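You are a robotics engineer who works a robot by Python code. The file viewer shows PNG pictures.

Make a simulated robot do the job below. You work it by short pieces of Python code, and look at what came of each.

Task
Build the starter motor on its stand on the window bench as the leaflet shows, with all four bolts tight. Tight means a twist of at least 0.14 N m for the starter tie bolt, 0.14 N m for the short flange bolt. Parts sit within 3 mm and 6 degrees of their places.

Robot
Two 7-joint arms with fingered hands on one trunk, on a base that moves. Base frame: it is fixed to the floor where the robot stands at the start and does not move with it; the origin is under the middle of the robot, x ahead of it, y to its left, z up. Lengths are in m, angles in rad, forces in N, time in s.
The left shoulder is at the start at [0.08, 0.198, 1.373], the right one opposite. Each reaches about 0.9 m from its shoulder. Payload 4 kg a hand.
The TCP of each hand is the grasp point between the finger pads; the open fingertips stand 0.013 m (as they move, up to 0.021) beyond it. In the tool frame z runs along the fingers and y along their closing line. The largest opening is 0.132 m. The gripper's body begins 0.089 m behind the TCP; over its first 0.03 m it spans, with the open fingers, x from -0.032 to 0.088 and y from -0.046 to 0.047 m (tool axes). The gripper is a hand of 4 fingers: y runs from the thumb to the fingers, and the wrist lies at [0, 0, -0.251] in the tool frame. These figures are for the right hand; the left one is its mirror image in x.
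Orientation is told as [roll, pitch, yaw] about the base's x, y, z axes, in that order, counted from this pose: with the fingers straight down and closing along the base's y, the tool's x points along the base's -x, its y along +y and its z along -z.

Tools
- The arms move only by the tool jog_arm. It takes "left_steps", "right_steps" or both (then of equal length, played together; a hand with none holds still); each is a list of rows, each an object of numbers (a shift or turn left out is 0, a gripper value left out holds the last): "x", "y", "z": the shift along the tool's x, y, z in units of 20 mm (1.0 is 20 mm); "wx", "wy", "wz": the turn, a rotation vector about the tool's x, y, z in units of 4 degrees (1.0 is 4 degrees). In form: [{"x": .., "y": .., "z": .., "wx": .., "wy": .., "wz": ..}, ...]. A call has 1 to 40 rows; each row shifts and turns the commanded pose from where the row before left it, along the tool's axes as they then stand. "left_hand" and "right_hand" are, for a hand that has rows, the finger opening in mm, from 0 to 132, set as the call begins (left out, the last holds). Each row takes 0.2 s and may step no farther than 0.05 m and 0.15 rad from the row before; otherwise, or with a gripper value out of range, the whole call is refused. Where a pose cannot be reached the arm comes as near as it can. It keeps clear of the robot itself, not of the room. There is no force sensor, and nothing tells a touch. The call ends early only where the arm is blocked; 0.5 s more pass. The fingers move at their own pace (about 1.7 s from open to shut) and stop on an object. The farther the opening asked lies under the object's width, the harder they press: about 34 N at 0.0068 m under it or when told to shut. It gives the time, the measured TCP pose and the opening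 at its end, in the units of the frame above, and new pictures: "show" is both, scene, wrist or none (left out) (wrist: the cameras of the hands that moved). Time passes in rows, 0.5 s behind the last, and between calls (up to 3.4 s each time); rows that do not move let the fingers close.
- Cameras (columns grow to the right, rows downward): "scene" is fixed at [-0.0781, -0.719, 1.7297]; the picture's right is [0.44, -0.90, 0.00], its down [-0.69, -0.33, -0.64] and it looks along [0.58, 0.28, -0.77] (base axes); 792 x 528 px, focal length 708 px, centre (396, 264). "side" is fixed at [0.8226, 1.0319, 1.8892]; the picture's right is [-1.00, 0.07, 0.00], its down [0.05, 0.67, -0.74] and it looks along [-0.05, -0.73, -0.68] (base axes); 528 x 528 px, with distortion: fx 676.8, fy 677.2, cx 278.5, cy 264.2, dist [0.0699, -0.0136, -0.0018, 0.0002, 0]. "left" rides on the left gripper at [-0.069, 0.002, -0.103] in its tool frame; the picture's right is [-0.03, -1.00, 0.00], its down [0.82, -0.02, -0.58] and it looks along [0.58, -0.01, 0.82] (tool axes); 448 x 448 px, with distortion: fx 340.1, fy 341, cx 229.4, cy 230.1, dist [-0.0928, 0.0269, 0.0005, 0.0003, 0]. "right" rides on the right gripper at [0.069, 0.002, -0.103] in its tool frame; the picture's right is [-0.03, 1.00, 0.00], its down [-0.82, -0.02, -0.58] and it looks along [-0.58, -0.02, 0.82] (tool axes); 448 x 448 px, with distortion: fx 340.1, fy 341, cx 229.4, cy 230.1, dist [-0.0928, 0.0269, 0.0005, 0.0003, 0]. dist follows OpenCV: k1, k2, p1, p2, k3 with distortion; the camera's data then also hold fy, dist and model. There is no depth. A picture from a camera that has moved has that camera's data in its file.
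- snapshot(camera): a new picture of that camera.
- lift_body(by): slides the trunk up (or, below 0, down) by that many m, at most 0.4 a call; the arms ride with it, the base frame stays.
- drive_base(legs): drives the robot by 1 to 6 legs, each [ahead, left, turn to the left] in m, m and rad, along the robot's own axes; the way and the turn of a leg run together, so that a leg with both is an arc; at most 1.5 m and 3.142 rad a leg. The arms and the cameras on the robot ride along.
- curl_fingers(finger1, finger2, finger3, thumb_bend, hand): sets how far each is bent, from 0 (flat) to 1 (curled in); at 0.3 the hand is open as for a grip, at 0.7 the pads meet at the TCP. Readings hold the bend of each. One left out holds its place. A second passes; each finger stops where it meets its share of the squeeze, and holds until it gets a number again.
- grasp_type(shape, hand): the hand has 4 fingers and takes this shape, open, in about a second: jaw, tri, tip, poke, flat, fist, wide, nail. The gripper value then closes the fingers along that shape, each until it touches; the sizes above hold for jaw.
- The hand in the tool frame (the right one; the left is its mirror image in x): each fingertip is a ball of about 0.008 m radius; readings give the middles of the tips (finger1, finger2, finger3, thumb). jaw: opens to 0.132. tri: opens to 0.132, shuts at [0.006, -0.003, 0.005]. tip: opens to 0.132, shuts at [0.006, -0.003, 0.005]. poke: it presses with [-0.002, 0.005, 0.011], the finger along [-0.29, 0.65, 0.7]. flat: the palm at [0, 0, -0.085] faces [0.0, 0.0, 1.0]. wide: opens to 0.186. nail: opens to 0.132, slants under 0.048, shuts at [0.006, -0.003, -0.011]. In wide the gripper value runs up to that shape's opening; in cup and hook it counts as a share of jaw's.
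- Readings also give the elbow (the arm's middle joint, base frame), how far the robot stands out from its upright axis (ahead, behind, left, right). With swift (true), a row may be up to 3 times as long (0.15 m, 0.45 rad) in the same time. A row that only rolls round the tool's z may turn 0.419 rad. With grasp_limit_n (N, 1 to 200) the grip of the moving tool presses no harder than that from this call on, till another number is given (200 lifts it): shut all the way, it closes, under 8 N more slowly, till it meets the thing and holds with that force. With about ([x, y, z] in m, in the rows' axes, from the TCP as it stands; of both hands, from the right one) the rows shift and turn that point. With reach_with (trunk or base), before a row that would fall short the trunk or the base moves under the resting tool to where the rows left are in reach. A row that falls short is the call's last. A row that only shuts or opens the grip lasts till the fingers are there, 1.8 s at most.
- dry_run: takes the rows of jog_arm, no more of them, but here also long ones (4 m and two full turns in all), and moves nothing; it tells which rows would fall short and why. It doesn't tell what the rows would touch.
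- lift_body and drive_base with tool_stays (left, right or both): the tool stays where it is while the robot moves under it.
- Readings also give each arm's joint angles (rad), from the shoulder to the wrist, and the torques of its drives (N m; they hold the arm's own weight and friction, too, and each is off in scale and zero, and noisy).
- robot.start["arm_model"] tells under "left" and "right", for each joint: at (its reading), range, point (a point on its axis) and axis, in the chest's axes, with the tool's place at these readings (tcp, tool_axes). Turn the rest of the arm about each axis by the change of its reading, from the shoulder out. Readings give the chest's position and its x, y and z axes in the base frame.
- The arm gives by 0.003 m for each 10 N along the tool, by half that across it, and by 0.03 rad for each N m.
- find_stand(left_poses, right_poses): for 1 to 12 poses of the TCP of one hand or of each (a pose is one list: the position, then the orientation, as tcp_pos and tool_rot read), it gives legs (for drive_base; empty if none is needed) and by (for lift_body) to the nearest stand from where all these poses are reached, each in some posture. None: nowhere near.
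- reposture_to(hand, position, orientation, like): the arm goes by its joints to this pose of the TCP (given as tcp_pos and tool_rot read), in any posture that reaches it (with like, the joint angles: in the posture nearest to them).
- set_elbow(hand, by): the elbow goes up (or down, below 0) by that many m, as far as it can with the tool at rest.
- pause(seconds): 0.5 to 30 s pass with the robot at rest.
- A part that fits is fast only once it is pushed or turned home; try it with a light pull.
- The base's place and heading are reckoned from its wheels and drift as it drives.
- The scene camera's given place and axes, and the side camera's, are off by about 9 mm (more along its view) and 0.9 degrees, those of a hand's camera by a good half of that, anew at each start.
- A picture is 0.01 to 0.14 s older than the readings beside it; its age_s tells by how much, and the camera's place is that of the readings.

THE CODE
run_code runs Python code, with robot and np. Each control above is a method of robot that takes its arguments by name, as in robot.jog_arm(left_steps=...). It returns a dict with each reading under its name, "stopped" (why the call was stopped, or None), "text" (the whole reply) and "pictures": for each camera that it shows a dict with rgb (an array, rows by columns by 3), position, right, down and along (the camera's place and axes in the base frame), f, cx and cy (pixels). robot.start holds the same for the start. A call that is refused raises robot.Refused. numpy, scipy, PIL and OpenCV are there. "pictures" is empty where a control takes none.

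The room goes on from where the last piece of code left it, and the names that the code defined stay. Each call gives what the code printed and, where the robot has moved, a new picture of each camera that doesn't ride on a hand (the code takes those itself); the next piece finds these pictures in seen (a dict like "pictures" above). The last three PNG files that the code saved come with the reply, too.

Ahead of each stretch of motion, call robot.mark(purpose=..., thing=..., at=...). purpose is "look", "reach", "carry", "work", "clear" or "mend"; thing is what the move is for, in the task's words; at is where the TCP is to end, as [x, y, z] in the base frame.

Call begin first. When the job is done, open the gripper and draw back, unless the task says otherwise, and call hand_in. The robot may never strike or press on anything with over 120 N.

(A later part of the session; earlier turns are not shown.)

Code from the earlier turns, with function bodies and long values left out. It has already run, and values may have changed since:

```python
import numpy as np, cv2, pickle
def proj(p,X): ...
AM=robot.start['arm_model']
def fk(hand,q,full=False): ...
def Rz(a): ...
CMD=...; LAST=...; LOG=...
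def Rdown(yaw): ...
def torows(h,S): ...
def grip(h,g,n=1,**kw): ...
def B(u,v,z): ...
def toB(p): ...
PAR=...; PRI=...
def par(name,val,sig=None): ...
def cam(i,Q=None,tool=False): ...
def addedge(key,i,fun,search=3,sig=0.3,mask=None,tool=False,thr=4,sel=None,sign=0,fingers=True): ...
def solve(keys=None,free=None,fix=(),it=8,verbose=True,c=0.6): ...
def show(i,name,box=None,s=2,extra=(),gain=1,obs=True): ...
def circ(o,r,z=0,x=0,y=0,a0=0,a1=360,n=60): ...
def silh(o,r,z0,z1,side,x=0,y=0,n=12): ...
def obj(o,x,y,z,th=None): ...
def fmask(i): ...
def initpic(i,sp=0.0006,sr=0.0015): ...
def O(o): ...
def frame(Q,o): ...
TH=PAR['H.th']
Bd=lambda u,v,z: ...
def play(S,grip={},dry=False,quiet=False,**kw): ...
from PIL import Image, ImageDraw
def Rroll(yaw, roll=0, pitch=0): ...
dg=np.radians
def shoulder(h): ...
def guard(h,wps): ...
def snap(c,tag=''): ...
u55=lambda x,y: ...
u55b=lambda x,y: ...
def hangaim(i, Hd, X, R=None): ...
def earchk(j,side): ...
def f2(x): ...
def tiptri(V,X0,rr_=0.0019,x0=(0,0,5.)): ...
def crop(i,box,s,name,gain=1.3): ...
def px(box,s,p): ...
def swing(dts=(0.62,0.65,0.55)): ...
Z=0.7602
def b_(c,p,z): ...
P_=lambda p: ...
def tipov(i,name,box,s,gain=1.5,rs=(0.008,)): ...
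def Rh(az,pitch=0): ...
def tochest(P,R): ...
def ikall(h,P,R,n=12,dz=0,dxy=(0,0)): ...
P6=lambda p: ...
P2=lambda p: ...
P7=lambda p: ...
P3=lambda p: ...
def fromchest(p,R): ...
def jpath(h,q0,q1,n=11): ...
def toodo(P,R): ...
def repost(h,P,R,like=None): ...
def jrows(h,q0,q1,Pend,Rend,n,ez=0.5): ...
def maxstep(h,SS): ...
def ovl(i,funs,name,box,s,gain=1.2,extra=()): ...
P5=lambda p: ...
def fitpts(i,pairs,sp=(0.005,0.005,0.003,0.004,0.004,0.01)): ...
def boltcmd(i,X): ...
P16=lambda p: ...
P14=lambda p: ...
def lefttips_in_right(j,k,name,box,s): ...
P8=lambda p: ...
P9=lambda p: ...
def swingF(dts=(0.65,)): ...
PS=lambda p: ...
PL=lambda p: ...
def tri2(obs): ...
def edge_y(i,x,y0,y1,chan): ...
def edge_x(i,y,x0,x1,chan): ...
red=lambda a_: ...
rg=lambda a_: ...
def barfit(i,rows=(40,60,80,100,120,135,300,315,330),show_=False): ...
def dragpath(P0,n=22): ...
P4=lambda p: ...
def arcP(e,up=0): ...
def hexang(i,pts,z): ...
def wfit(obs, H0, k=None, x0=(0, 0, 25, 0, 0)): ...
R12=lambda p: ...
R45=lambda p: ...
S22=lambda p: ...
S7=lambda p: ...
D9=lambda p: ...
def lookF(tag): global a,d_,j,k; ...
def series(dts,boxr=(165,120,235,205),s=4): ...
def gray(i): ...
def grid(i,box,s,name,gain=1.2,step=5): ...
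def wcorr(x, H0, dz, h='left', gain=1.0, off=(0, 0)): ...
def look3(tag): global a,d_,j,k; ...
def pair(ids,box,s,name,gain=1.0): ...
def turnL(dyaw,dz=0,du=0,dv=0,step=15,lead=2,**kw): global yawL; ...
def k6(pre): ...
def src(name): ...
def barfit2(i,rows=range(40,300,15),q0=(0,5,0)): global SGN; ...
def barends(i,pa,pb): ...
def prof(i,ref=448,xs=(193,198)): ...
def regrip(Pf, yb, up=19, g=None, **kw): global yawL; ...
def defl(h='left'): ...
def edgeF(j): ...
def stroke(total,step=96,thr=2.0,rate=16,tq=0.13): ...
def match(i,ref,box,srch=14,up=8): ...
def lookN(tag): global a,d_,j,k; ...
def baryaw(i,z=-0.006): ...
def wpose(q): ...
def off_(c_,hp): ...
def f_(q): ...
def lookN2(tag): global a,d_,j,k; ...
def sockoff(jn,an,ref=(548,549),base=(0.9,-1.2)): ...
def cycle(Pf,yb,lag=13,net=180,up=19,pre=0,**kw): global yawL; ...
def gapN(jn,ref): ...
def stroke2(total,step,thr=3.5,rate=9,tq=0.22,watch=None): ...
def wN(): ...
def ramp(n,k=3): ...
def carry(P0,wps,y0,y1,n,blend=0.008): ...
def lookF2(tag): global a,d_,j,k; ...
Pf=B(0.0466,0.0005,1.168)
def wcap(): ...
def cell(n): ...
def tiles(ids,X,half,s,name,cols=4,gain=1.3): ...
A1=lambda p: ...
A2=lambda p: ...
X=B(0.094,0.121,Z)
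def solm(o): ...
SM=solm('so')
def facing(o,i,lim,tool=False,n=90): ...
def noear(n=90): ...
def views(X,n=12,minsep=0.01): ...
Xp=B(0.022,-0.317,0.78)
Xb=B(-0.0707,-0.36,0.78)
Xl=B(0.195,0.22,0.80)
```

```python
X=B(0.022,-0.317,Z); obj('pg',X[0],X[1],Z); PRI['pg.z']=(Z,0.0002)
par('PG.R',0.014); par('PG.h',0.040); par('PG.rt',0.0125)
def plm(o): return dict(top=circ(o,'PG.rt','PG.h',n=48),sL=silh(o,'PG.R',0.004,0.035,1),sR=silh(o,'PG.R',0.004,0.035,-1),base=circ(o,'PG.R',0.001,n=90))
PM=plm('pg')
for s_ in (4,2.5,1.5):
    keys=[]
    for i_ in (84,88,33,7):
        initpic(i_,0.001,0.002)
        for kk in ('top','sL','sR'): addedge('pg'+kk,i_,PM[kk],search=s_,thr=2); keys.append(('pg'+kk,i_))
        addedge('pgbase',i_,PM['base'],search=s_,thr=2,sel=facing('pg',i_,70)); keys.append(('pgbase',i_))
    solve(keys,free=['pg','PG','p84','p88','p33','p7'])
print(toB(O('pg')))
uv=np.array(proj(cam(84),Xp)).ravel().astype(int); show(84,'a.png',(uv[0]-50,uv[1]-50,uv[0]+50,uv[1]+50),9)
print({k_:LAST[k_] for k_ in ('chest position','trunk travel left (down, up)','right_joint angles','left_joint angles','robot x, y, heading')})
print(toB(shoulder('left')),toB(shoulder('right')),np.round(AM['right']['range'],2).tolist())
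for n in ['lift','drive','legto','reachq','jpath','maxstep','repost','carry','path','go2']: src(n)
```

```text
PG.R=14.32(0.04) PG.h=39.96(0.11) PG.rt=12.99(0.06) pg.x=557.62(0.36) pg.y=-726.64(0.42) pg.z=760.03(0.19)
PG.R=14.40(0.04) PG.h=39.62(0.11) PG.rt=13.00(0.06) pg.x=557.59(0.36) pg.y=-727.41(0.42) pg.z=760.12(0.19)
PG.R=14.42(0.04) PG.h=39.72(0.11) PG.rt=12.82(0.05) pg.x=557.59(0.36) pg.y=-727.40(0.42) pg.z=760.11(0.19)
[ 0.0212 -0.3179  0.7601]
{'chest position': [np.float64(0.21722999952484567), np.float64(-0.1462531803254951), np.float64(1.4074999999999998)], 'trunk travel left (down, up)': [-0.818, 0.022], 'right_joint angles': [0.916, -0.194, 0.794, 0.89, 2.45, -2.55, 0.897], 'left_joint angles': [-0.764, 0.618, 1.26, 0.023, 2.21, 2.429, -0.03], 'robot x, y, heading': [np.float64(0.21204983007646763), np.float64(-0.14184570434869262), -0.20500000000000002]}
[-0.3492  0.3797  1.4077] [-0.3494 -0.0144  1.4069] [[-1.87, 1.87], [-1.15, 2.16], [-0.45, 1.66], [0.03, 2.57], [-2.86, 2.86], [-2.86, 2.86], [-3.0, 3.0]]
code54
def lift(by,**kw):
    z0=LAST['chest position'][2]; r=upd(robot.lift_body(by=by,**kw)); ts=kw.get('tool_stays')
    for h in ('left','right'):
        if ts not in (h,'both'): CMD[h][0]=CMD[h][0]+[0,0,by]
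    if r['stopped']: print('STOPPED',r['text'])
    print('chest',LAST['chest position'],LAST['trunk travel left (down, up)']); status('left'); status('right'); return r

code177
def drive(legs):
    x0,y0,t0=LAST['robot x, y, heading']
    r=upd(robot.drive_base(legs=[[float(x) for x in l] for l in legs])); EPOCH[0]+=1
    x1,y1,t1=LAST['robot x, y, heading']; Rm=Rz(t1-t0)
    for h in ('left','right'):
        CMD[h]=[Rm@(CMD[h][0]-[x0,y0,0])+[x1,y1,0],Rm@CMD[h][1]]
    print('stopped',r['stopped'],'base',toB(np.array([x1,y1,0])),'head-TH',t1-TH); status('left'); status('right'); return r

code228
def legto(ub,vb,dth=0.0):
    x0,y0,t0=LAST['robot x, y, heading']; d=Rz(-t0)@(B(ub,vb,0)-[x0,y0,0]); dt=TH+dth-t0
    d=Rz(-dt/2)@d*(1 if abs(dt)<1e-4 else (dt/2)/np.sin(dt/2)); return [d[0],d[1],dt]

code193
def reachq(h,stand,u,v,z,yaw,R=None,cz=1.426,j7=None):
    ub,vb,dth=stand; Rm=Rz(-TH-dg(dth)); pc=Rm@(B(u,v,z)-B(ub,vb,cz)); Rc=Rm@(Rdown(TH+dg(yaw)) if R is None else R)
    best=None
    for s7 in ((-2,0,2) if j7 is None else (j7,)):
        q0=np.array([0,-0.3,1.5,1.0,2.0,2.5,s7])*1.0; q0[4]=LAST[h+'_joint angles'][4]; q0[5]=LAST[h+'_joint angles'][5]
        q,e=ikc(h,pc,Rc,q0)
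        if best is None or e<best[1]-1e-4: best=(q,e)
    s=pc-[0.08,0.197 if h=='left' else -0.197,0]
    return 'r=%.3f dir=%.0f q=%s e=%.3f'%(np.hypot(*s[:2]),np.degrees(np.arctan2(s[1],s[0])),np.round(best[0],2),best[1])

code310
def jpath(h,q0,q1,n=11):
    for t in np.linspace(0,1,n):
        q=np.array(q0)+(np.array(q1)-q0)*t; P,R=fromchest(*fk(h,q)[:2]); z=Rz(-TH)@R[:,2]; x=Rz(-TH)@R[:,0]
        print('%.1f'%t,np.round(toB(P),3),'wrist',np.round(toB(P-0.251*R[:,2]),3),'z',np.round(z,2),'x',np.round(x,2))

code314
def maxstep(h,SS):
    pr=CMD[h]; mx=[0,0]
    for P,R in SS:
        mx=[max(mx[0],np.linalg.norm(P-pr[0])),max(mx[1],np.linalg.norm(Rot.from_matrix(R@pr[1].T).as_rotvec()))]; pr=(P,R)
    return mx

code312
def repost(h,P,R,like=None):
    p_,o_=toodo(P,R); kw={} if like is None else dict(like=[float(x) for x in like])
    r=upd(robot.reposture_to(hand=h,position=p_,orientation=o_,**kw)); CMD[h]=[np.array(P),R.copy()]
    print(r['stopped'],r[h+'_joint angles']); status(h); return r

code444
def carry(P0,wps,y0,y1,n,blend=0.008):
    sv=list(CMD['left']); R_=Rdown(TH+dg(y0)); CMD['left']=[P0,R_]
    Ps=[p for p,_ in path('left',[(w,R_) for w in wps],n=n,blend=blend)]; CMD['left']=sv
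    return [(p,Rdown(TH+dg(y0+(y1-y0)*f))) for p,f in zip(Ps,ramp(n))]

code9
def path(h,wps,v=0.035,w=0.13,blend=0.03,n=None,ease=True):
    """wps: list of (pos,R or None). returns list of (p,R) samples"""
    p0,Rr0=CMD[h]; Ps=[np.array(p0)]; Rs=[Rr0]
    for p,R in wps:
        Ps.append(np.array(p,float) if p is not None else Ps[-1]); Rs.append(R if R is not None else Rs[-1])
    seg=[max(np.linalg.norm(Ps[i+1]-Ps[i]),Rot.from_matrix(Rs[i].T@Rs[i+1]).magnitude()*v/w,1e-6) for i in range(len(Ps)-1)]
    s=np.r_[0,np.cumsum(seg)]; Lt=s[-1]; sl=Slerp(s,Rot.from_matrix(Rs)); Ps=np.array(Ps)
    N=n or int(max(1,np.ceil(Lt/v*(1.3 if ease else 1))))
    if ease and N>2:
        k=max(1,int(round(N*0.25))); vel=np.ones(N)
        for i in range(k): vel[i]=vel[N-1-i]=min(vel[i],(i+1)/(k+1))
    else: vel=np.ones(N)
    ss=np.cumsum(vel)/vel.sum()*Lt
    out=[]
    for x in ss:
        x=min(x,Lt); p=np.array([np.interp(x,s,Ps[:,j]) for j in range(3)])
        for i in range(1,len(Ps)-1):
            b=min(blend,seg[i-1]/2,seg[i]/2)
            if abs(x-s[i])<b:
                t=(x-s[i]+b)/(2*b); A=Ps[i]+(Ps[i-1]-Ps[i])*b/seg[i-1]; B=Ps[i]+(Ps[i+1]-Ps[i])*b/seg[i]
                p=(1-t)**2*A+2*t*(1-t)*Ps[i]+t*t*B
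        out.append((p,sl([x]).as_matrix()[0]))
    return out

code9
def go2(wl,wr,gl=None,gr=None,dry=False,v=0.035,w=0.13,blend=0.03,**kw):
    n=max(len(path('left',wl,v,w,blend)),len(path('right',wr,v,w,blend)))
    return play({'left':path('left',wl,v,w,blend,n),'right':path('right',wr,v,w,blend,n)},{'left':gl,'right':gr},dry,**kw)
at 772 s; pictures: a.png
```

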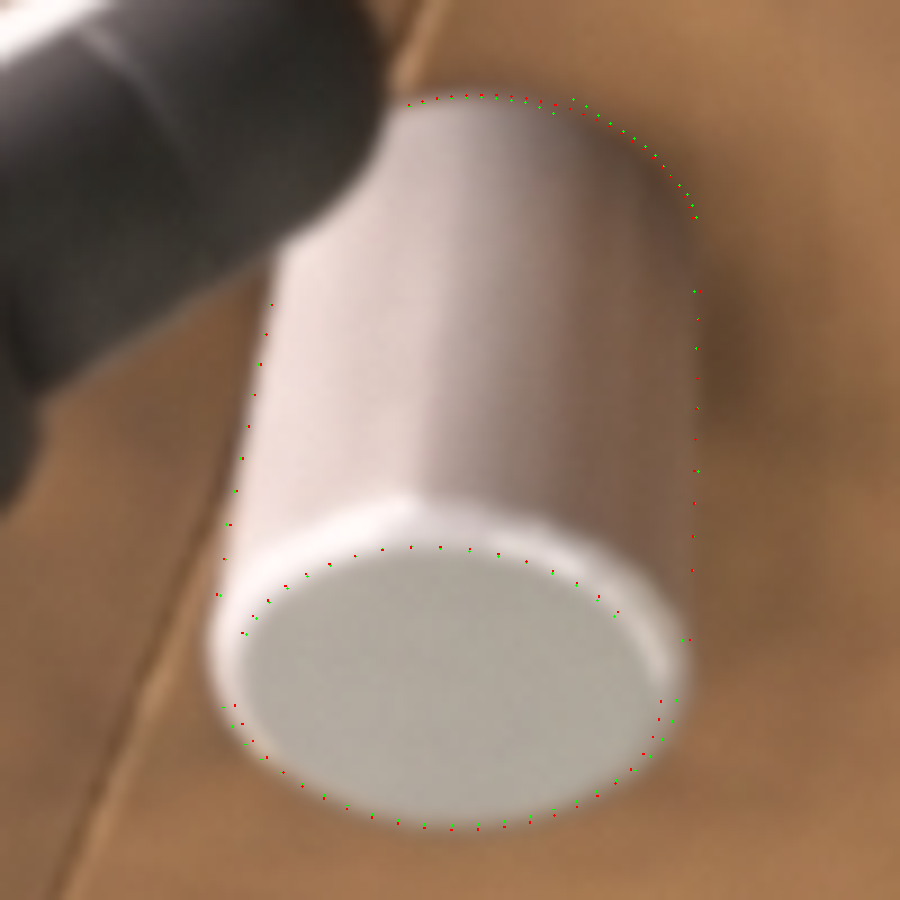

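```python
def planegrid(i,x,name,s=3.2,gain=1.5,ys=range(-60,61,10),zs=range(-70,11,10)):
    ct=cam(i,tool=True); im=Image.fromarray(np.clip(LOG[i]['rgb']*gain,0,255).astype(np.uint8)).resize((int(448*s),int(448*s)),Image.BICUBIC); d=ImageDraw.Draw(im)
    for y in ys:
        for z in zs:
            p=(np.array(proj(ct,np.array([x,y,z])/1000)).ravel()+0.5)*s
            if 0<p[0]<448*s and 0<p[1]<448*s: d.ellipse([p[0]-2,p[1]-2,p[0]+2,p[1]+2],fill='cyan'); d.text((p[0]+3,p[1]),'%d,%d'%(y,z),fill='lime')
    im.save(name)
planegrid(317,-18+9,'a.png',s=3)
print([ (p['id'],p['cam'],p['tag']) for p in LOG[317:336]])
```

```text
[(317, 'right', 'tieA caged2'), (318, 'right', 'tieA lifted2'), (319, 'right', 'tieA level'), (320, 'right', 'tieA level'), (321, 'right', 'tieA over'), (322, 'left', 'after drive'), (323, 'scene', ''), (324, 'right', 'tieA at ear'), (325, 'left', 'tieA at ear'), (326, 'scene', ''), (327, 'right', 'tieA at ear2'), (328, 'left', 'tieA at ear2'), (329, 'right', 'tieA in ear'), (330, 'left', 'tieA in ear'), (331, 'right', 'tieA handover'), (332, 'left', 'tieA handover'), (333, 'right', 'tieA handover2'), (334, 'left', 'tieA handover2'), (335, 'right', 'tieA hanging')]
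at 772 s; pictures: a.png
```

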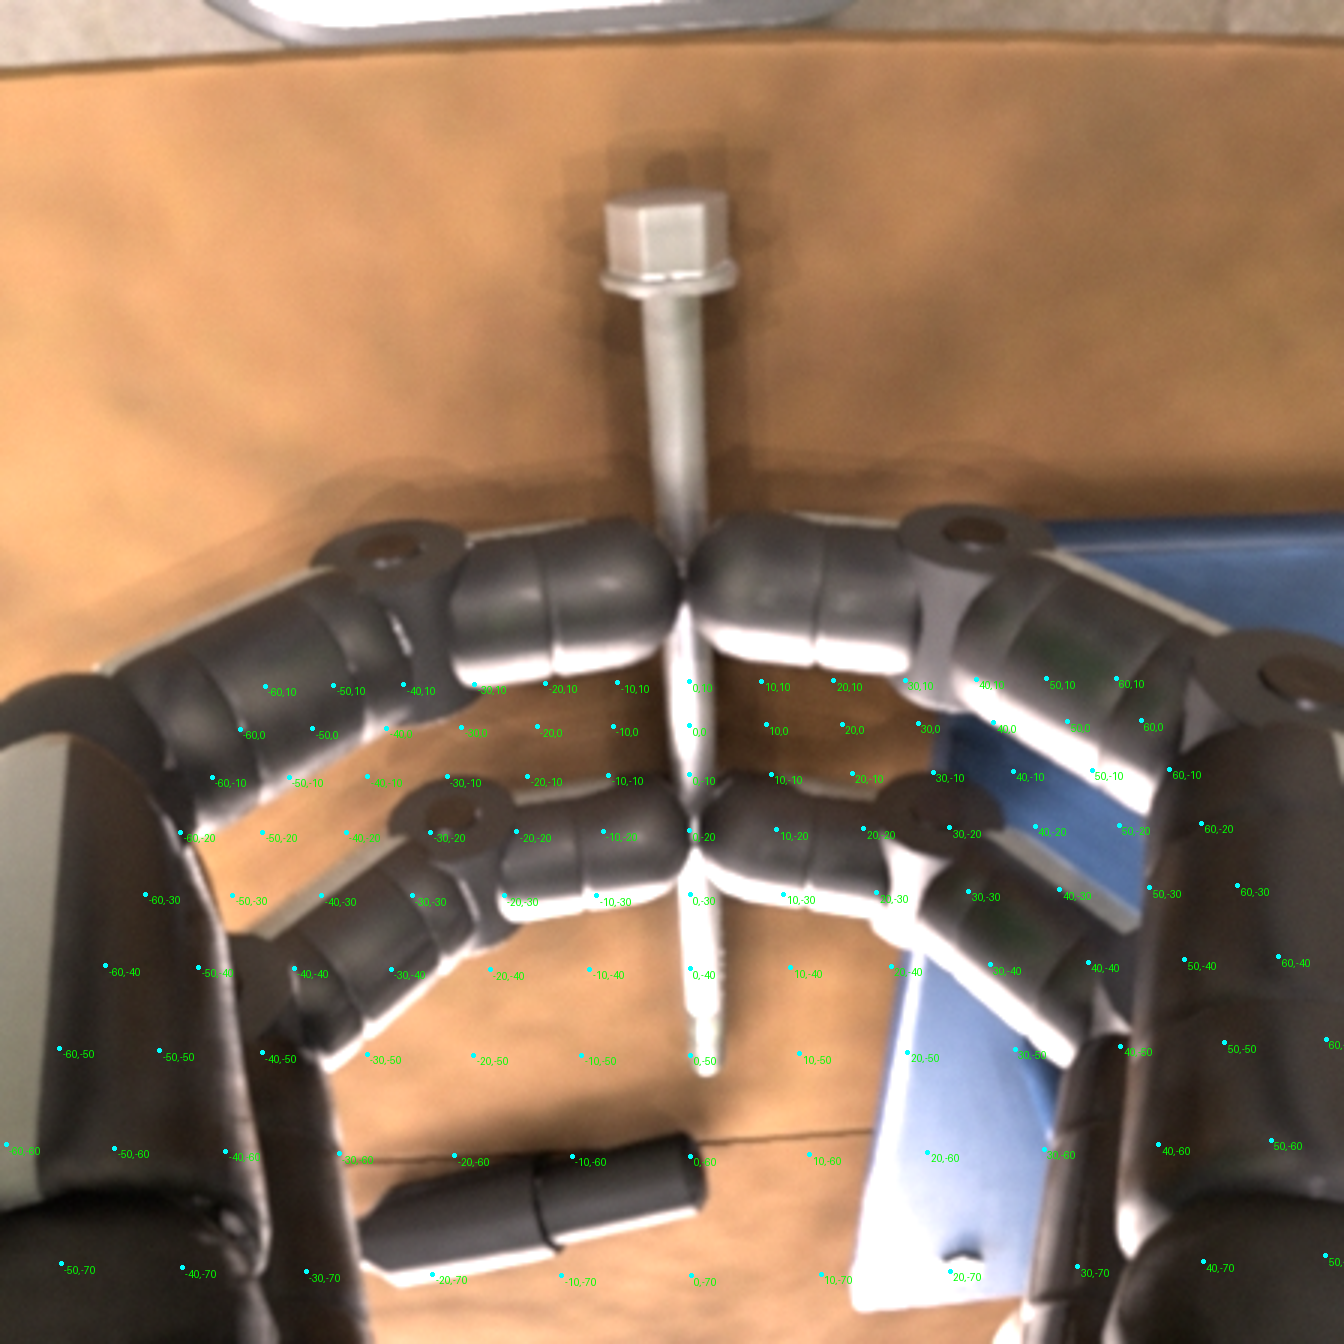

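```python
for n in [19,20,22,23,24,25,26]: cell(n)
for p in LOG[:30]:
    if p['cam']=='left': print(p['id'],p['tag'],np.round(np.array(p['read']['left_fingertips'])*1000,1).tolist())
```

```text
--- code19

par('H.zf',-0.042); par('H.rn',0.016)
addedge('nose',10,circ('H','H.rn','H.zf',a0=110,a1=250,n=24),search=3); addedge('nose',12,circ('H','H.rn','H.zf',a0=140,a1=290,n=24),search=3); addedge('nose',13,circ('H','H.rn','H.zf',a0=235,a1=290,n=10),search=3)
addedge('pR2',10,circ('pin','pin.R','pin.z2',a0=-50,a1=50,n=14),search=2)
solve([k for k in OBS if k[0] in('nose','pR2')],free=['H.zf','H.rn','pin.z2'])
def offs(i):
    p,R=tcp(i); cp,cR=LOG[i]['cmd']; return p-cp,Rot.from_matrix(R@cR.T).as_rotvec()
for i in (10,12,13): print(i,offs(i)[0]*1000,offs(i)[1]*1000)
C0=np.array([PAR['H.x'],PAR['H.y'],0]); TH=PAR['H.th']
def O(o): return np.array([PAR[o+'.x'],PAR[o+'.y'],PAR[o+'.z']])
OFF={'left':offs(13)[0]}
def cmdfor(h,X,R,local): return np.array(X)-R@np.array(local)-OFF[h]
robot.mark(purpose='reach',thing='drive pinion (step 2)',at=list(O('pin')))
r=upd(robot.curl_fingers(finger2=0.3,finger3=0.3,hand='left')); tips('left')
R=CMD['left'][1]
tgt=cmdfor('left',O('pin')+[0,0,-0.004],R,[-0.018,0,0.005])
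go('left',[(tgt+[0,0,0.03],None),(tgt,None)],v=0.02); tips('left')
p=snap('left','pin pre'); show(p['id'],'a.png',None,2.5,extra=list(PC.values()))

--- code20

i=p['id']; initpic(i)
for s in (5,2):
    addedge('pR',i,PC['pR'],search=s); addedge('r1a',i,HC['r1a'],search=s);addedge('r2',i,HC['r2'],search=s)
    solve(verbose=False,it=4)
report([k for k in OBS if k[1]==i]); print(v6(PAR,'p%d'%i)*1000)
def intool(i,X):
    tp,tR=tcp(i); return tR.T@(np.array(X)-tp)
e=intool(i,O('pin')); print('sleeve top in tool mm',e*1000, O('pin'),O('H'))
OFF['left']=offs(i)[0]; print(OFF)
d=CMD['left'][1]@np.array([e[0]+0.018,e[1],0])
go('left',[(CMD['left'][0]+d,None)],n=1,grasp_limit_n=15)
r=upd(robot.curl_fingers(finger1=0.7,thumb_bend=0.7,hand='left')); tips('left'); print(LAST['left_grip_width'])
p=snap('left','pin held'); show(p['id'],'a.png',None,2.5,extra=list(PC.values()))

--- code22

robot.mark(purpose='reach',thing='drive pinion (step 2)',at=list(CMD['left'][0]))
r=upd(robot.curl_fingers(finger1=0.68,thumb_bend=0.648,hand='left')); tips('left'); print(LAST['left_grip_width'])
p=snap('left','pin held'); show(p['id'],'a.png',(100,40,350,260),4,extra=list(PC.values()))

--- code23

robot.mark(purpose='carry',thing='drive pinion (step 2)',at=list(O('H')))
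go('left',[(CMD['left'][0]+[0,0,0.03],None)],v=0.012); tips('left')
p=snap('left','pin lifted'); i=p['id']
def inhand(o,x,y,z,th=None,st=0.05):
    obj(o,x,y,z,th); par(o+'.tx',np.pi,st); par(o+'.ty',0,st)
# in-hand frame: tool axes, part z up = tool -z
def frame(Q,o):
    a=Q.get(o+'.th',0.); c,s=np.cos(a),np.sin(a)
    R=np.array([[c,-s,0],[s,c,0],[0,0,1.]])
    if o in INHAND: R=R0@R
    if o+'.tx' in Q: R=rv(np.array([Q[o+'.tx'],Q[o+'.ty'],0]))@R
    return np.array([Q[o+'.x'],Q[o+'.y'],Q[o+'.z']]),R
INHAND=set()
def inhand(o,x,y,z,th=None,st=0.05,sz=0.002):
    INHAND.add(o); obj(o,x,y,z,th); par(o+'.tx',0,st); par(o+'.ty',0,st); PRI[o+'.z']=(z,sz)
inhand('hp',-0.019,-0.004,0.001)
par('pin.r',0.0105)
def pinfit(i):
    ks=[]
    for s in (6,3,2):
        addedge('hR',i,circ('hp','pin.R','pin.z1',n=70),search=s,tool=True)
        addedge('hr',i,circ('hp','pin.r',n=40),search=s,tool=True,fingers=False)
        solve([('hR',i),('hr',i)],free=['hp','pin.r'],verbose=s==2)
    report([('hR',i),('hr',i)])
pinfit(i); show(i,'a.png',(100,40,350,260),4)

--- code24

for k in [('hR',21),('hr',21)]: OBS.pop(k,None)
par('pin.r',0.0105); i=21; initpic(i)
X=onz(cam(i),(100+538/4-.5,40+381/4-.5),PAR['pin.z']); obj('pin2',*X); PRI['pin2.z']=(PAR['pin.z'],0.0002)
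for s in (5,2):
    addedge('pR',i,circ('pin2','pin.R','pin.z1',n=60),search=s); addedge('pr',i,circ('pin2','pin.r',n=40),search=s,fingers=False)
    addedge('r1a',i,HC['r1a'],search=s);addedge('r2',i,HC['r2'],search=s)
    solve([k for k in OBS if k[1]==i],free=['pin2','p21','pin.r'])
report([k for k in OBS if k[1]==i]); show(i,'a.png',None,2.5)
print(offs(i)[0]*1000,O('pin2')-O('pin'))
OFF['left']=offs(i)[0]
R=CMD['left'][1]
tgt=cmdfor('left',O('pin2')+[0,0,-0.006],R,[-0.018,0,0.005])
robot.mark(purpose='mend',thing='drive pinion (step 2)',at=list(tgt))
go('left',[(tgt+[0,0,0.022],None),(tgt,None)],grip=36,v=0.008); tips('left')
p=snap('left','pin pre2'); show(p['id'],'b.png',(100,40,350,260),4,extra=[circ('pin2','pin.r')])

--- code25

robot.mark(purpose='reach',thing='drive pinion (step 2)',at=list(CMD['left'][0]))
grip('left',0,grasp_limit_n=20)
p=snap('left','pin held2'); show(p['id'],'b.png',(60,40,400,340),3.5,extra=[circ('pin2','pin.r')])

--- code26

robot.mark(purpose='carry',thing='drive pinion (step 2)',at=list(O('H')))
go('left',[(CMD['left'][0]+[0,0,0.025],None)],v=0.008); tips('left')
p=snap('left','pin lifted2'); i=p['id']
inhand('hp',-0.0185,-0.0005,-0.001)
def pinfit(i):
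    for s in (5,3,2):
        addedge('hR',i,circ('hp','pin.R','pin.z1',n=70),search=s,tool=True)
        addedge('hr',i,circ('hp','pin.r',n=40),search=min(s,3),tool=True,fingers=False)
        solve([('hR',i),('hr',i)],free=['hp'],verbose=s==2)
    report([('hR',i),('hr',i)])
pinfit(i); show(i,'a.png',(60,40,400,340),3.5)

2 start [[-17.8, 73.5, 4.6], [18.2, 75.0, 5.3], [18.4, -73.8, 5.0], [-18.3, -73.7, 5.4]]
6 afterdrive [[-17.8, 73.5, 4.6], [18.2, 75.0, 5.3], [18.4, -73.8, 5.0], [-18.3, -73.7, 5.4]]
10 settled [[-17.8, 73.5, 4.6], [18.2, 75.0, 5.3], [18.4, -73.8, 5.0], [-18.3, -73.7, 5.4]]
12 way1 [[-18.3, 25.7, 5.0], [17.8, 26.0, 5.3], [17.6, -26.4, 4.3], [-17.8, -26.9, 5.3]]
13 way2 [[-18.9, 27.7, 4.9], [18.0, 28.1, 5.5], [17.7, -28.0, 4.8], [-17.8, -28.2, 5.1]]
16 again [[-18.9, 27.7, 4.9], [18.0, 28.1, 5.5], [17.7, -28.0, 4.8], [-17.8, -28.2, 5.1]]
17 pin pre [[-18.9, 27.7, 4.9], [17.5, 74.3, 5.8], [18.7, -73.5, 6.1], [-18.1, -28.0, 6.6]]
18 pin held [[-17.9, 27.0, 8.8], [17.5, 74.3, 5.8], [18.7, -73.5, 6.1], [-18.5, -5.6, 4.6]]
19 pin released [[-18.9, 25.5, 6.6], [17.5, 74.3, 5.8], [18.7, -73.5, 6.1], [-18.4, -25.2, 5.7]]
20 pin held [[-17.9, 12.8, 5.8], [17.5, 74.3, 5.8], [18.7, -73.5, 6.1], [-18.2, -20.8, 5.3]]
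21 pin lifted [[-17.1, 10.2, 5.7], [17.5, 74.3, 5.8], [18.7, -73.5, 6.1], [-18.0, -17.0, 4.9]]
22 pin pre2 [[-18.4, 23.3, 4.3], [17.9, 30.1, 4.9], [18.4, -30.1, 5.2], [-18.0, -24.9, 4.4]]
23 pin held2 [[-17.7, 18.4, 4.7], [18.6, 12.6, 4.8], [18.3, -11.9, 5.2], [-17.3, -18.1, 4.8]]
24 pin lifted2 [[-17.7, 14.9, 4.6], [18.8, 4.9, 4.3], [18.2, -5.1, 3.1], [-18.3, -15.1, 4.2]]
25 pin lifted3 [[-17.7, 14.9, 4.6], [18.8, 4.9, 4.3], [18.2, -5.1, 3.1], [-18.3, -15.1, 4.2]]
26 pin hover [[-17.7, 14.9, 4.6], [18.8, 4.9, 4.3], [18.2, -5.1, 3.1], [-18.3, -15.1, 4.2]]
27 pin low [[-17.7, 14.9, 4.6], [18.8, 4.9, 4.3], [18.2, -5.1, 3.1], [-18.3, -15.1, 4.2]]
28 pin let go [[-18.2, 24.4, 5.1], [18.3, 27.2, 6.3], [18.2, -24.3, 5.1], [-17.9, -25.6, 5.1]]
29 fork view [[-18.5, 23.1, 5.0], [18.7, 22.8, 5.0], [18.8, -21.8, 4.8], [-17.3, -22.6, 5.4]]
at 772 s; pictures: none, as the robot has not moved
```

```python
Pc=B(0.0466,0.0,1.147)
robot.mark(purpose='reach',thing='socket wrench',at=Pc.tolist())
yb=115
S=[(Pf,Rdown(TH+dg(104.5))),(Pf,Rdown(TH+dg(111.5))),(B(0.0466,0.0,1.166),Rdown(TH+dg(yb))),(B(0.0466,0.0,1.158),Rdown(TH+dg(yb))),(B(0.0466,0.0,1.151),Rdown(TH+dg(yb))),(Pc,Rdown(TH+dg(yb)))]
yawL=yb; r=play({'left':S}); k=snap('left')['id']; print(baryaw(k,-0.014),LAST['left_joint torques'])
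crop(k,(60,0,400,400),2.2,'a.png')
```

```text
left pos [ 0.6458 -0.4197  1.1474] rpy [-0.003  0.004  1.806] | meas-cmd mm [-0.7  1.5  0.4] mrad [-3.2 -3.8  1.9] w 0.0218 t 773.7
(np.float64(3.2), np.float64(0.34)) [-0.55, 15.06, 13.4, 5.52, 0.02, -0.02, -0.08]
at 774 s; pictures: scene, side, a.png
```

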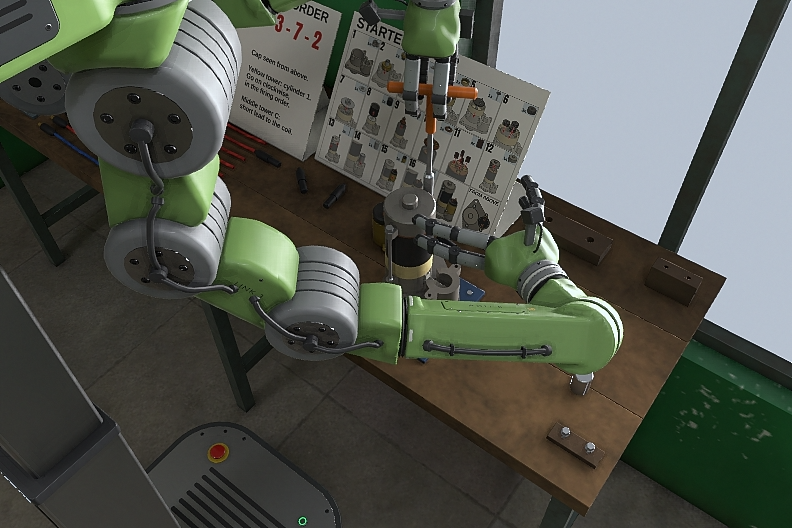

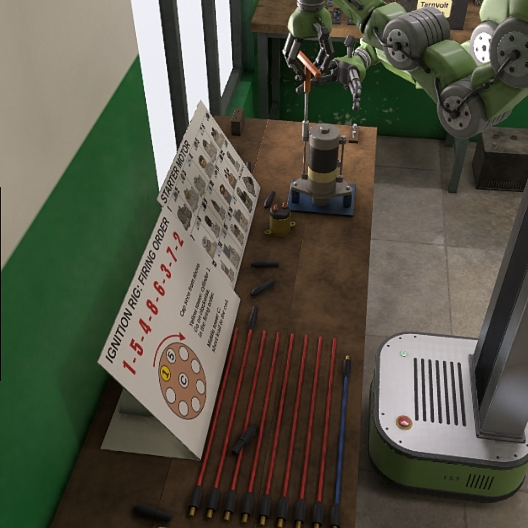

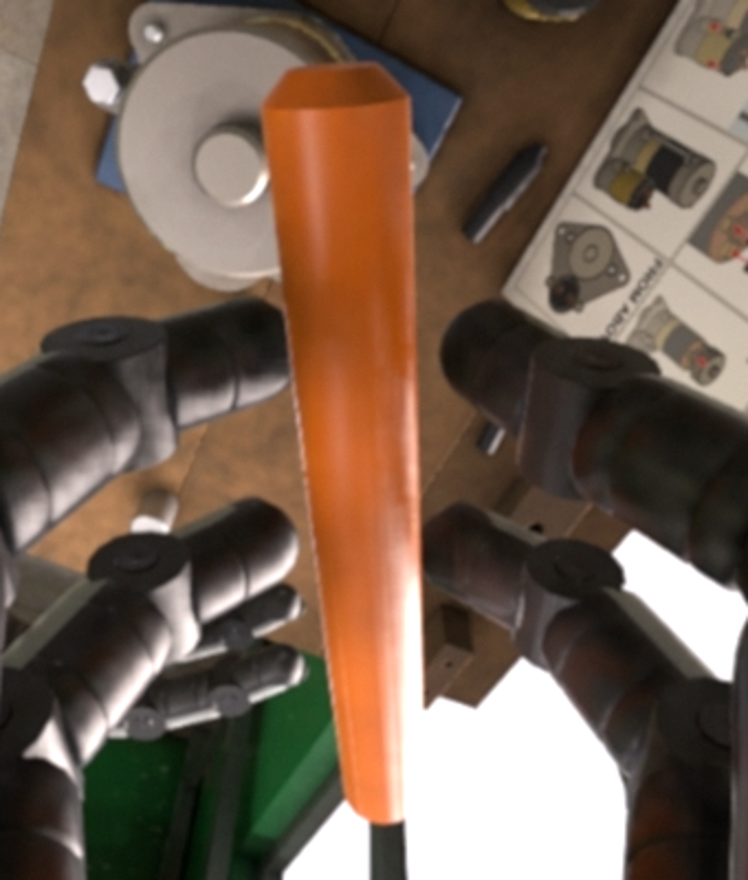

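```python
PG0=O('pg').copy(); q0=np.array(LAST['right_joint angles'])
for yw in (30,60,90):
    Rp=Rroll(TH+dg(yw),0,dg(-6)); Ph=PG0+[0,0,0.040+0.030]-Rp@np.array([0,0,0.005])
    print(yw,[np.round(q,2).tolist() for q in ikall('right',Ph,Rp,n=16)])
print(np.round(q0,2), toB(CMD['right'][0]), toB(np.array(LAST['left_elbow'])), toB(np.array(LAST['right_elbow'])))
for n in ['fk','ikc','_play','dry','status']: src(n)
```

```text
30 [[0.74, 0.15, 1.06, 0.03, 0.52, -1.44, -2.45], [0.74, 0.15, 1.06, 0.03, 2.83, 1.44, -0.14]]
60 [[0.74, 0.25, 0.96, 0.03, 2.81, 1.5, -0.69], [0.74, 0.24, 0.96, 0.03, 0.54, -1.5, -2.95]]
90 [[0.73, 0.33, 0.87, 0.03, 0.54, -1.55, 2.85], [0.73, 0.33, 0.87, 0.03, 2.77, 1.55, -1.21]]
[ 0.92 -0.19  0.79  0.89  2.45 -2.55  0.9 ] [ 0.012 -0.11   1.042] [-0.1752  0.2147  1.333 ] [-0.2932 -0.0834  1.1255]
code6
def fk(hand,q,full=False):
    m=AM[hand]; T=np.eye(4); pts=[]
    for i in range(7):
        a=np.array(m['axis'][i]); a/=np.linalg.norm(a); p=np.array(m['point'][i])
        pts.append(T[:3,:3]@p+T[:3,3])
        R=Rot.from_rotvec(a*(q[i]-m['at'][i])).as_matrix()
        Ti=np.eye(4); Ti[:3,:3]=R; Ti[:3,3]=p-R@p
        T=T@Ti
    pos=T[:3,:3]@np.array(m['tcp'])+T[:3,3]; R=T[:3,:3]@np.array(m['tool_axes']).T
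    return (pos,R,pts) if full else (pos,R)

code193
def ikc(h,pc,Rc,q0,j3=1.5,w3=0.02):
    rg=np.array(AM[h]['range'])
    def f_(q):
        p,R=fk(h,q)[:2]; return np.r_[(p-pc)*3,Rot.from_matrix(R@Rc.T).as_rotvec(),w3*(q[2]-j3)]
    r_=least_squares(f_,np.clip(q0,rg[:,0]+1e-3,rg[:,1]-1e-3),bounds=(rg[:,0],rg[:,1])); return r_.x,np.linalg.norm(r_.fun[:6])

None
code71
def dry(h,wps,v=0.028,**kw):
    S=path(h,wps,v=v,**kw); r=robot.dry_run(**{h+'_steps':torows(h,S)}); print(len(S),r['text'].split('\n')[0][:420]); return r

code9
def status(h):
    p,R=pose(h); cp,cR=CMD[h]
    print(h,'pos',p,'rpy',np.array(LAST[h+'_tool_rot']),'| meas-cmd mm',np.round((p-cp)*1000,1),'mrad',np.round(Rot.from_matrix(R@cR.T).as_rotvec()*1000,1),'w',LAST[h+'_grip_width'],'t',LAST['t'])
at 774 s; pictures: none, as the robot has not moved
```

```python
q1=np.array([0.73,0.33,0.87,0.03,2.77,1.55,-1.21])
jpath('right',q0,q1)
print()
jpath('right',q0,np.array([0.73,0.33,0.87,0.03,0.54,-1.55,2.85]))
print(np.round(AM['right']['axis'],2).tolist()); print(np.round(AM['right']['point'],3).tolist(),np.round(AM['right']['at'],2))
pts=fk('right',q0,True)[2]; print([np.round(toB(fromchest(p,np.eye(3))[0]),3).tolist() for p in pts])
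pts=fk('right',q1,True)[2]; print([np.round(toB(fromchest(p,np.eye(3))[0]),3).tolist() for p in pts])
```

```text
0.0 [ 0.012 -0.109  1.038] wrist [-0.113 -0.325  1.064] z [ 0.5   0.86 -0.1 ] x [0.05 0.09 0.99]
0.1 [ 0.072 -0.153  1.108] wrist [-0.098 -0.331  1.062] z [0.68 0.71 0.18] x [-0.11 -0.15  0.98]
0.2 [ 0.121 -0.227  1.156] wrist [-0.084 -0.337  1.062] z [0.82 0.44 0.38] x [-0.26 -0.3   0.92]
0.3 [ 0.155 -0.318  1.171] wrist [-0.07  -0.342  1.062] z [0.89 0.09 0.44] x [-0.37 -0.37  0.85]
0.4 [ 0.171 -0.408  1.15 ] wrist [-0.056 -0.345  1.063] z [ 0.9  -0.25  0.35] x [-0.43 -0.41  0.81]
0.5 [ 0.168 -0.48   1.098] wrist [-0.042 -0.348  1.065] z [ 0.84 -0.53  0.13] x [-0.41 -0.45  0.8 ]
0.6 [ 0.15  -0.521  1.025] wrist [-0.029 -0.35   1.067] z [ 0.71 -0.68 -0.17] x [-0.33 -0.54  0.77]
0.7 [ 0.119 -0.522  0.946] wrist [-0.016 -0.35   1.07 ] z [ 0.54 -0.68 -0.49] x [-0.23 -0.68  0.7 ]
0.8 [ 0.082 -0.483  0.879] wrist [-0.004 -0.35   1.075] z [ 0.34 -0.53 -0.78] x [-0.12 -0.84  0.52]
0.9 [ 0.047 -0.411  0.839] wrist [ 0.008 -0.349  1.079] z [ 0.15 -0.25 -0.96] x [-0.04 -0.97  0.24]
1.0 [ 0.02  -0.319  0.835] wrist [ 0.02  -0.346  1.085] z [ 0.    0.11 -0.99] x [-0.   -0.99 -0.11]

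0.0 [ 0.012 -0.109  1.038] wrist [-0.113 -0.325  1.064] z [ 0.5   0.86 -0.1 ] x [0.05 0.09 0.99]
0.1 [ 0.026 -0.12   1.011] wrist [-0.098 -0.331  1.062] z [ 0.5   0.84 -0.2 ] x [0.38 0.   0.92]
0.2 [ 0.037 -0.132  0.982] wrist [-0.084 -0.337  1.061] z [ 0.48  0.82 -0.31] x [ 0.65 -0.1   0.75]
0.3 [ 0.045 -0.146  0.954] wrist [-0.07  -0.341  1.061] z [ 0.46  0.78 -0.43] x [ 0.83 -0.21  0.51]
0.4 [ 0.049 -0.162  0.926] wrist [-0.056 -0.345  1.062] z [ 0.42  0.73 -0.54] x [ 0.91 -0.33  0.25]
0.5 [ 0.049 -0.181  0.9  ] wrist [-0.042 -0.348  1.064] z [ 0.37  0.66 -0.65] x [ 0.88 -0.47  0.01]
0.6 [ 0.046 -0.203  0.877] wrist [-0.029 -0.349  1.067] z [ 0.3   0.58 -0.76] x [ 0.77 -0.62 -0.17]
0.7 [ 0.041 -0.228  0.858] wrist [-0.016 -0.35   1.07 ] z [ 0.23  0.48 -0.84] x [ 0.59 -0.76 -0.27]
0.8 [ 0.034 -0.256  0.844] wrist [-0.004 -0.35   1.074] z [ 0.15  0.37 -0.92] x [ 0.39 -0.87 -0.29]
0.9 [ 0.026 -0.287  0.837] wrist [ 0.008 -0.348  1.079] z [ 0.07  0.25 -0.97] x [ 0.18 -0.96 -0.23]
1.0 [ 0.02  -0.319  0.835] wrist [ 0.02  -0.346  1.085] z [ 0.    0.11 -0.99] x [-0.01 -0.99 -0.11]
[[0.0, -0.0, -1.0], [-0.74, -0.67, -0.0], [-0.74, -0.67, -0.0], [-0.74, -0.67, -0.0], [0.59, -0.65, 0.47], [0.74, -0.46, -0.5], [0.0, -0.0, -1.0]]
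[[0.078, -0.196, 0.1], [0.078, -0.196, 0.0], [0.004, -0.115, -0.127], [0.104, -0.225, -0.212], [0.174, -0.302, -0.197], [0.296, -0.438, -0.099], [0.296, -0.438, -0.169]] [ 0.84 -0.71  1.55  1.22  1.85  2.86 -0.56]
[[-0.352, -0.013, 1.507], [-0.353, -0.013, 1.407], [-0.372, 0.012, 1.243], [-0.296, -0.086, 1.124], [-0.239, -0.161, 1.081], [-0.113, -0.325, 1.064], [-0.078, -0.265, 1.056]]
[[-0.352, -0.013, 1.507], [-0.353, -0.013, 1.407], [-0.312, -0.049, 1.249], [-0.186, -0.162, 1.221], [-0.126, -0.216, 1.155], [0.02, -0.346, 1.085], [0.02, -0.339, 1.016]]
at 774 s; pictures: none, as the robot has not moved
```

```python
def hsph(h,gap=16,shape='jaw'):
    sg=1 if h=='right' else -1; L=[]; o=gap/2+8
    if shape=='nail': ch=[(o,-11,8),(o+10,-14.5,7.7),(o+21,-18,9),(0.5*o+34,-30,9),(0.35*o+48,-43,11),(0.25*o+42,-62,10),(0.1*o+36,-80,10)]
    else: ch=[(o,5,8),(o+7,-4,8),(o+14,-12,9.5),(0.8*o+25,-26,9),(0.6*o+37,-41,11),(0.4*o+35,-60,10),(0.2*o+33,-80,10)]
    for sx in (-1,1):
        for sy in (-1,1):
            for y,z,r_ in ch: L.append((sx*18,sy*y,z,r_))
            for z,xx_,yy_ in ((-100,21,35),(-115,18,28)): L.append((sx*xx_,sy*yy_,z,12))
        L.append((sx*20,0,-101,12))
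    L+=[(0,0,-135,34),(0,0,-160,31),(0,0,-185,33),(0,0,-210,38),(0,0,-251,50),(sg*76,0,-110,16),(sg*55,0,-115,10),(sg*70,0,-130,8),(0,-38,-115,14)]
    return np.array(L)/1000
CYL={'yoke':(0,0,0.0385,0.82,0.965),'cap':(0,0,0.039,0.955,0.992),'boss':(0,0,0.01,0.99,1.004),'tieF':(0.048,0.0015,0.0025,0.86,0.97),'tieN':(-0.048,0.0012,0.0025,0.86,0.97),
 'earF':(0.047,0.0015,0.009,0.962,0.983),'earN':(-0.047,0.0012,0.009,0.962,0.983),'hous':(0,0,0.045,0.76,0.875),'bore':(0,-0.068,0.027,0.80,0.8623),'hsF':(0.037,-0.068,0.008,0.85,0.8623),'hsN':(-0.037,-0.068,0.008,0.85,0.8623),'flange':(0,-0.02,0.09,0.76,0.825),
 'plunger':(0.0212,-0.3179,0.0145,0.76,0.80),'sol':(0.0944,0.12,0.027,0.76,0.828),'term':(0.0944,0.12,0.018,0.76,0.843),'b1':(-0.0707,-0.3405,0.0065,0.76,0.788),'b2':(-0.0707,-0.3805,0.0065,0.76,0.788)}
def clr(h,S,gap=16,shape='jaw',skip=(),top=5,extra=None):
    Sx=hsph(h,gap,shape)
    if extra is not None: Sx=np.vstack([Sx,extra])
    best={}
    for n_,(P,R_) in enumerate(S):
        W_=(Rz(-TH)@((P-B(0,0,0))[:,None]+R_@Sx[:,:3].T)).T; r_=Sx[:,3]; D={}
        for nm,(u_,v_,rc,z0_,z1_) in CYL.items():
            if nm in skip: continue
            dr=np.hypot(W_[:,0]-u_,W_[:,1]-v_)-rc; dz_=np.maximum(W_[:,2]-z1_,z0_-W_[:,2])
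            D[nm]=np.where((dr<0)&(dz_<0),np.maximum(dr,dz_),np.hypot(np.maximum(dr,0),np.maximum(dz_,0)))-r_
        D['table']=W_[:,2]-Z-r_; D['wall']=0.385-W_[:,0]-r_
        e=np.array([0.32-0.165,0,1.025-0.76]); Ln=np.linalg.norm(e); e/=Ln; t=np.clip((W_-[0.165,0,0.76])@e,0,Ln); Q=np.array([0.165,0,0.76])+t[:,None]*e; Q[:,1]=np.clip(W_[:,1],-0.051,0.801)
        D['leaflet']=np.linalg.norm(W_-Q,axis=1)-r_
        for nm,d in D.items():
            if nm not in best or d.min()<best[nm][0]: best[nm]=(d.min(),n_,np.round(Sx[d.argmin(),:3]*1000).astype(int).tolist())
    print(h,'clear:',[(nm,round(float(v_[0])*1000,1),v_[1],v_[2]) for nm,v_ in sorted(best.items(),key=lambda t:t[1][0])[:top]])
def dryS(S):
    r=robot.dry_run(**{h+'_steps':torows(h,s) for h,s in S.items()}); print(r['text'].split('\n')[0][:600]); return r
WRS=np.array([(0,0,z_,9) for z_ in range(20,181,20)]+[(x_,0,-10,8) for x_ in (-60,-40,40,60)])/1000
RP=Rroll(TH+dg(30),0,dg(-6)); PH=PG0+[0,0,0.040+0.022]-RP@np.array([0,0,0.005])
q1=np.array([0.74,0.15,1.06,0.03,0.52,-1.44,-2.45])
SR=jrows('right',q0,q1,PH+[0,0,0.02],RP,28,0.5)
SR=[(P+Bd(0,-25*np.sin(np.pi*min(1,(n_+1)/28))**1,15*np.sin(np.pi*(n_+1)/28)),R_) for n_,(P,R_) in enumerate(SR)]
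print(maxstep('right',SR)); print([np.round(toB(P),3).tolist() for P,_ in SR[::3]])
clr('right',SR,gap=40); dryS({'right':SR})
PK=B(0.06,0.385,1.12); Rc_=Rdown(TH+dg(117)); guard('left',[(B(0.05,0.06,1.19),Rc_),(PK,Rc_)])
```

```text
[np.float64(0.01709050714786163), np.float64(0.16537072931701893)]
[[0.015, -0.114, 1.039], [0.024, -0.128, 1.029], [0.035, -0.145, 1.01], [0.046, -0.166, 0.98], [0.051, -0.193, 0.941], [0.047, -0.227, 0.903], [0.038, -0.262, 0.875], [0.03, -0.29, 0.86], [0.024, -0.308, 0.852], [0.021, -0.318, 0.847]]
right clear: [('plunger', 34.2, 24, [18, -28, 5]), ('cap', 57.9, 0, [-18, -28, 5]), ('table', 72.0, 27, [18, -28, 5]), ('yoke', 73.6, 0, [-18, -28, 5]), ('b1', 76.6, 27, [18, 28, 5])]
every row is in reach
guard (r,dz,margin) [(0.512, -0.218, 0.023), (0.41, -0.288, -0.034)]
at 774 s; pictures: scene, side
```

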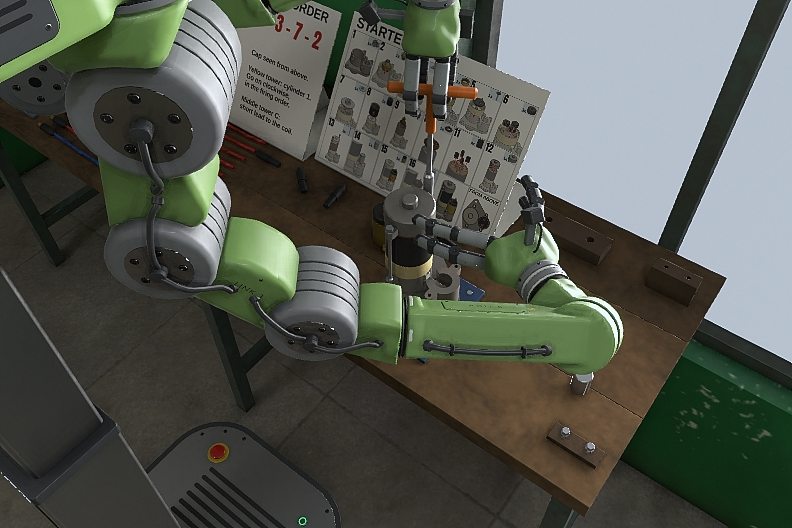

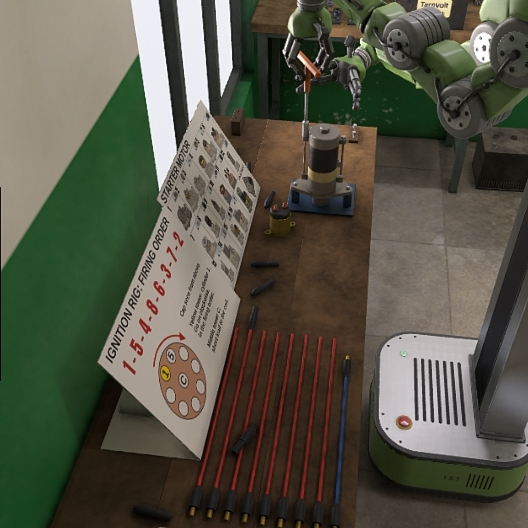

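```python
play({'left':[(Pc,Rc_)]},{'left':0},grasp_limit_n=7,quiet=True); grip('left',0); yawL=117
robot.mark(purpose='carry',thing='socket wrench',at=B(0.0466,0.0,1.178).tolist())
play({'left':[(B(0.0466,0.0,z_),Rc_) for z_ in (1.150,1.1535,1.157,1.161,1.167,1.173,1.178)]})
k=snap('left','off far')['id']; j=snap('right','off far')['id']; a=snap('scene')['id']
print(baryaw(k,-0.009),np.round(np.array(LAST['left_fingertips'])*1000,1).tolist())
crop(j,(20,100,260,280),5,'a.png',1.0); crop(k,(60,0,400,400),2,'b.png')
```

```text
left pos [ 0.646  -0.4195  1.1477] rpy [-0.002  0.004  1.84 ] | meas-cmd mm [-0.5  1.7  0.7] mrad [-3.3 -3.   1. ] w 0.0001 t 775.1
tips [[-18.0, 7.0, 5.1], [17.3, 6.1, 4.8], [18.3, -5.7, 4.9], [-19.4, -3.5, 5.0]] [0.7, 0.71, 0.71, 0.7]
left pos [ 0.6457 -0.4197  1.1798] rpy [-0.002  0.004  1.842] | meas-cmd mm [-0.8  1.5  1.8] mrad [-3.3 -3.   3. ] w 0.0001 t 777.0
(np.float64(5.3), np.float64(1.84)) [[-18.4, 5.9, 5.0], [18.1, 1.8, 4.2], [17.4, -1.0, 3.4], [-19.6, -3.2, 5.3]]
at 777 s; pictures: scene, side, a.png, b.png
```

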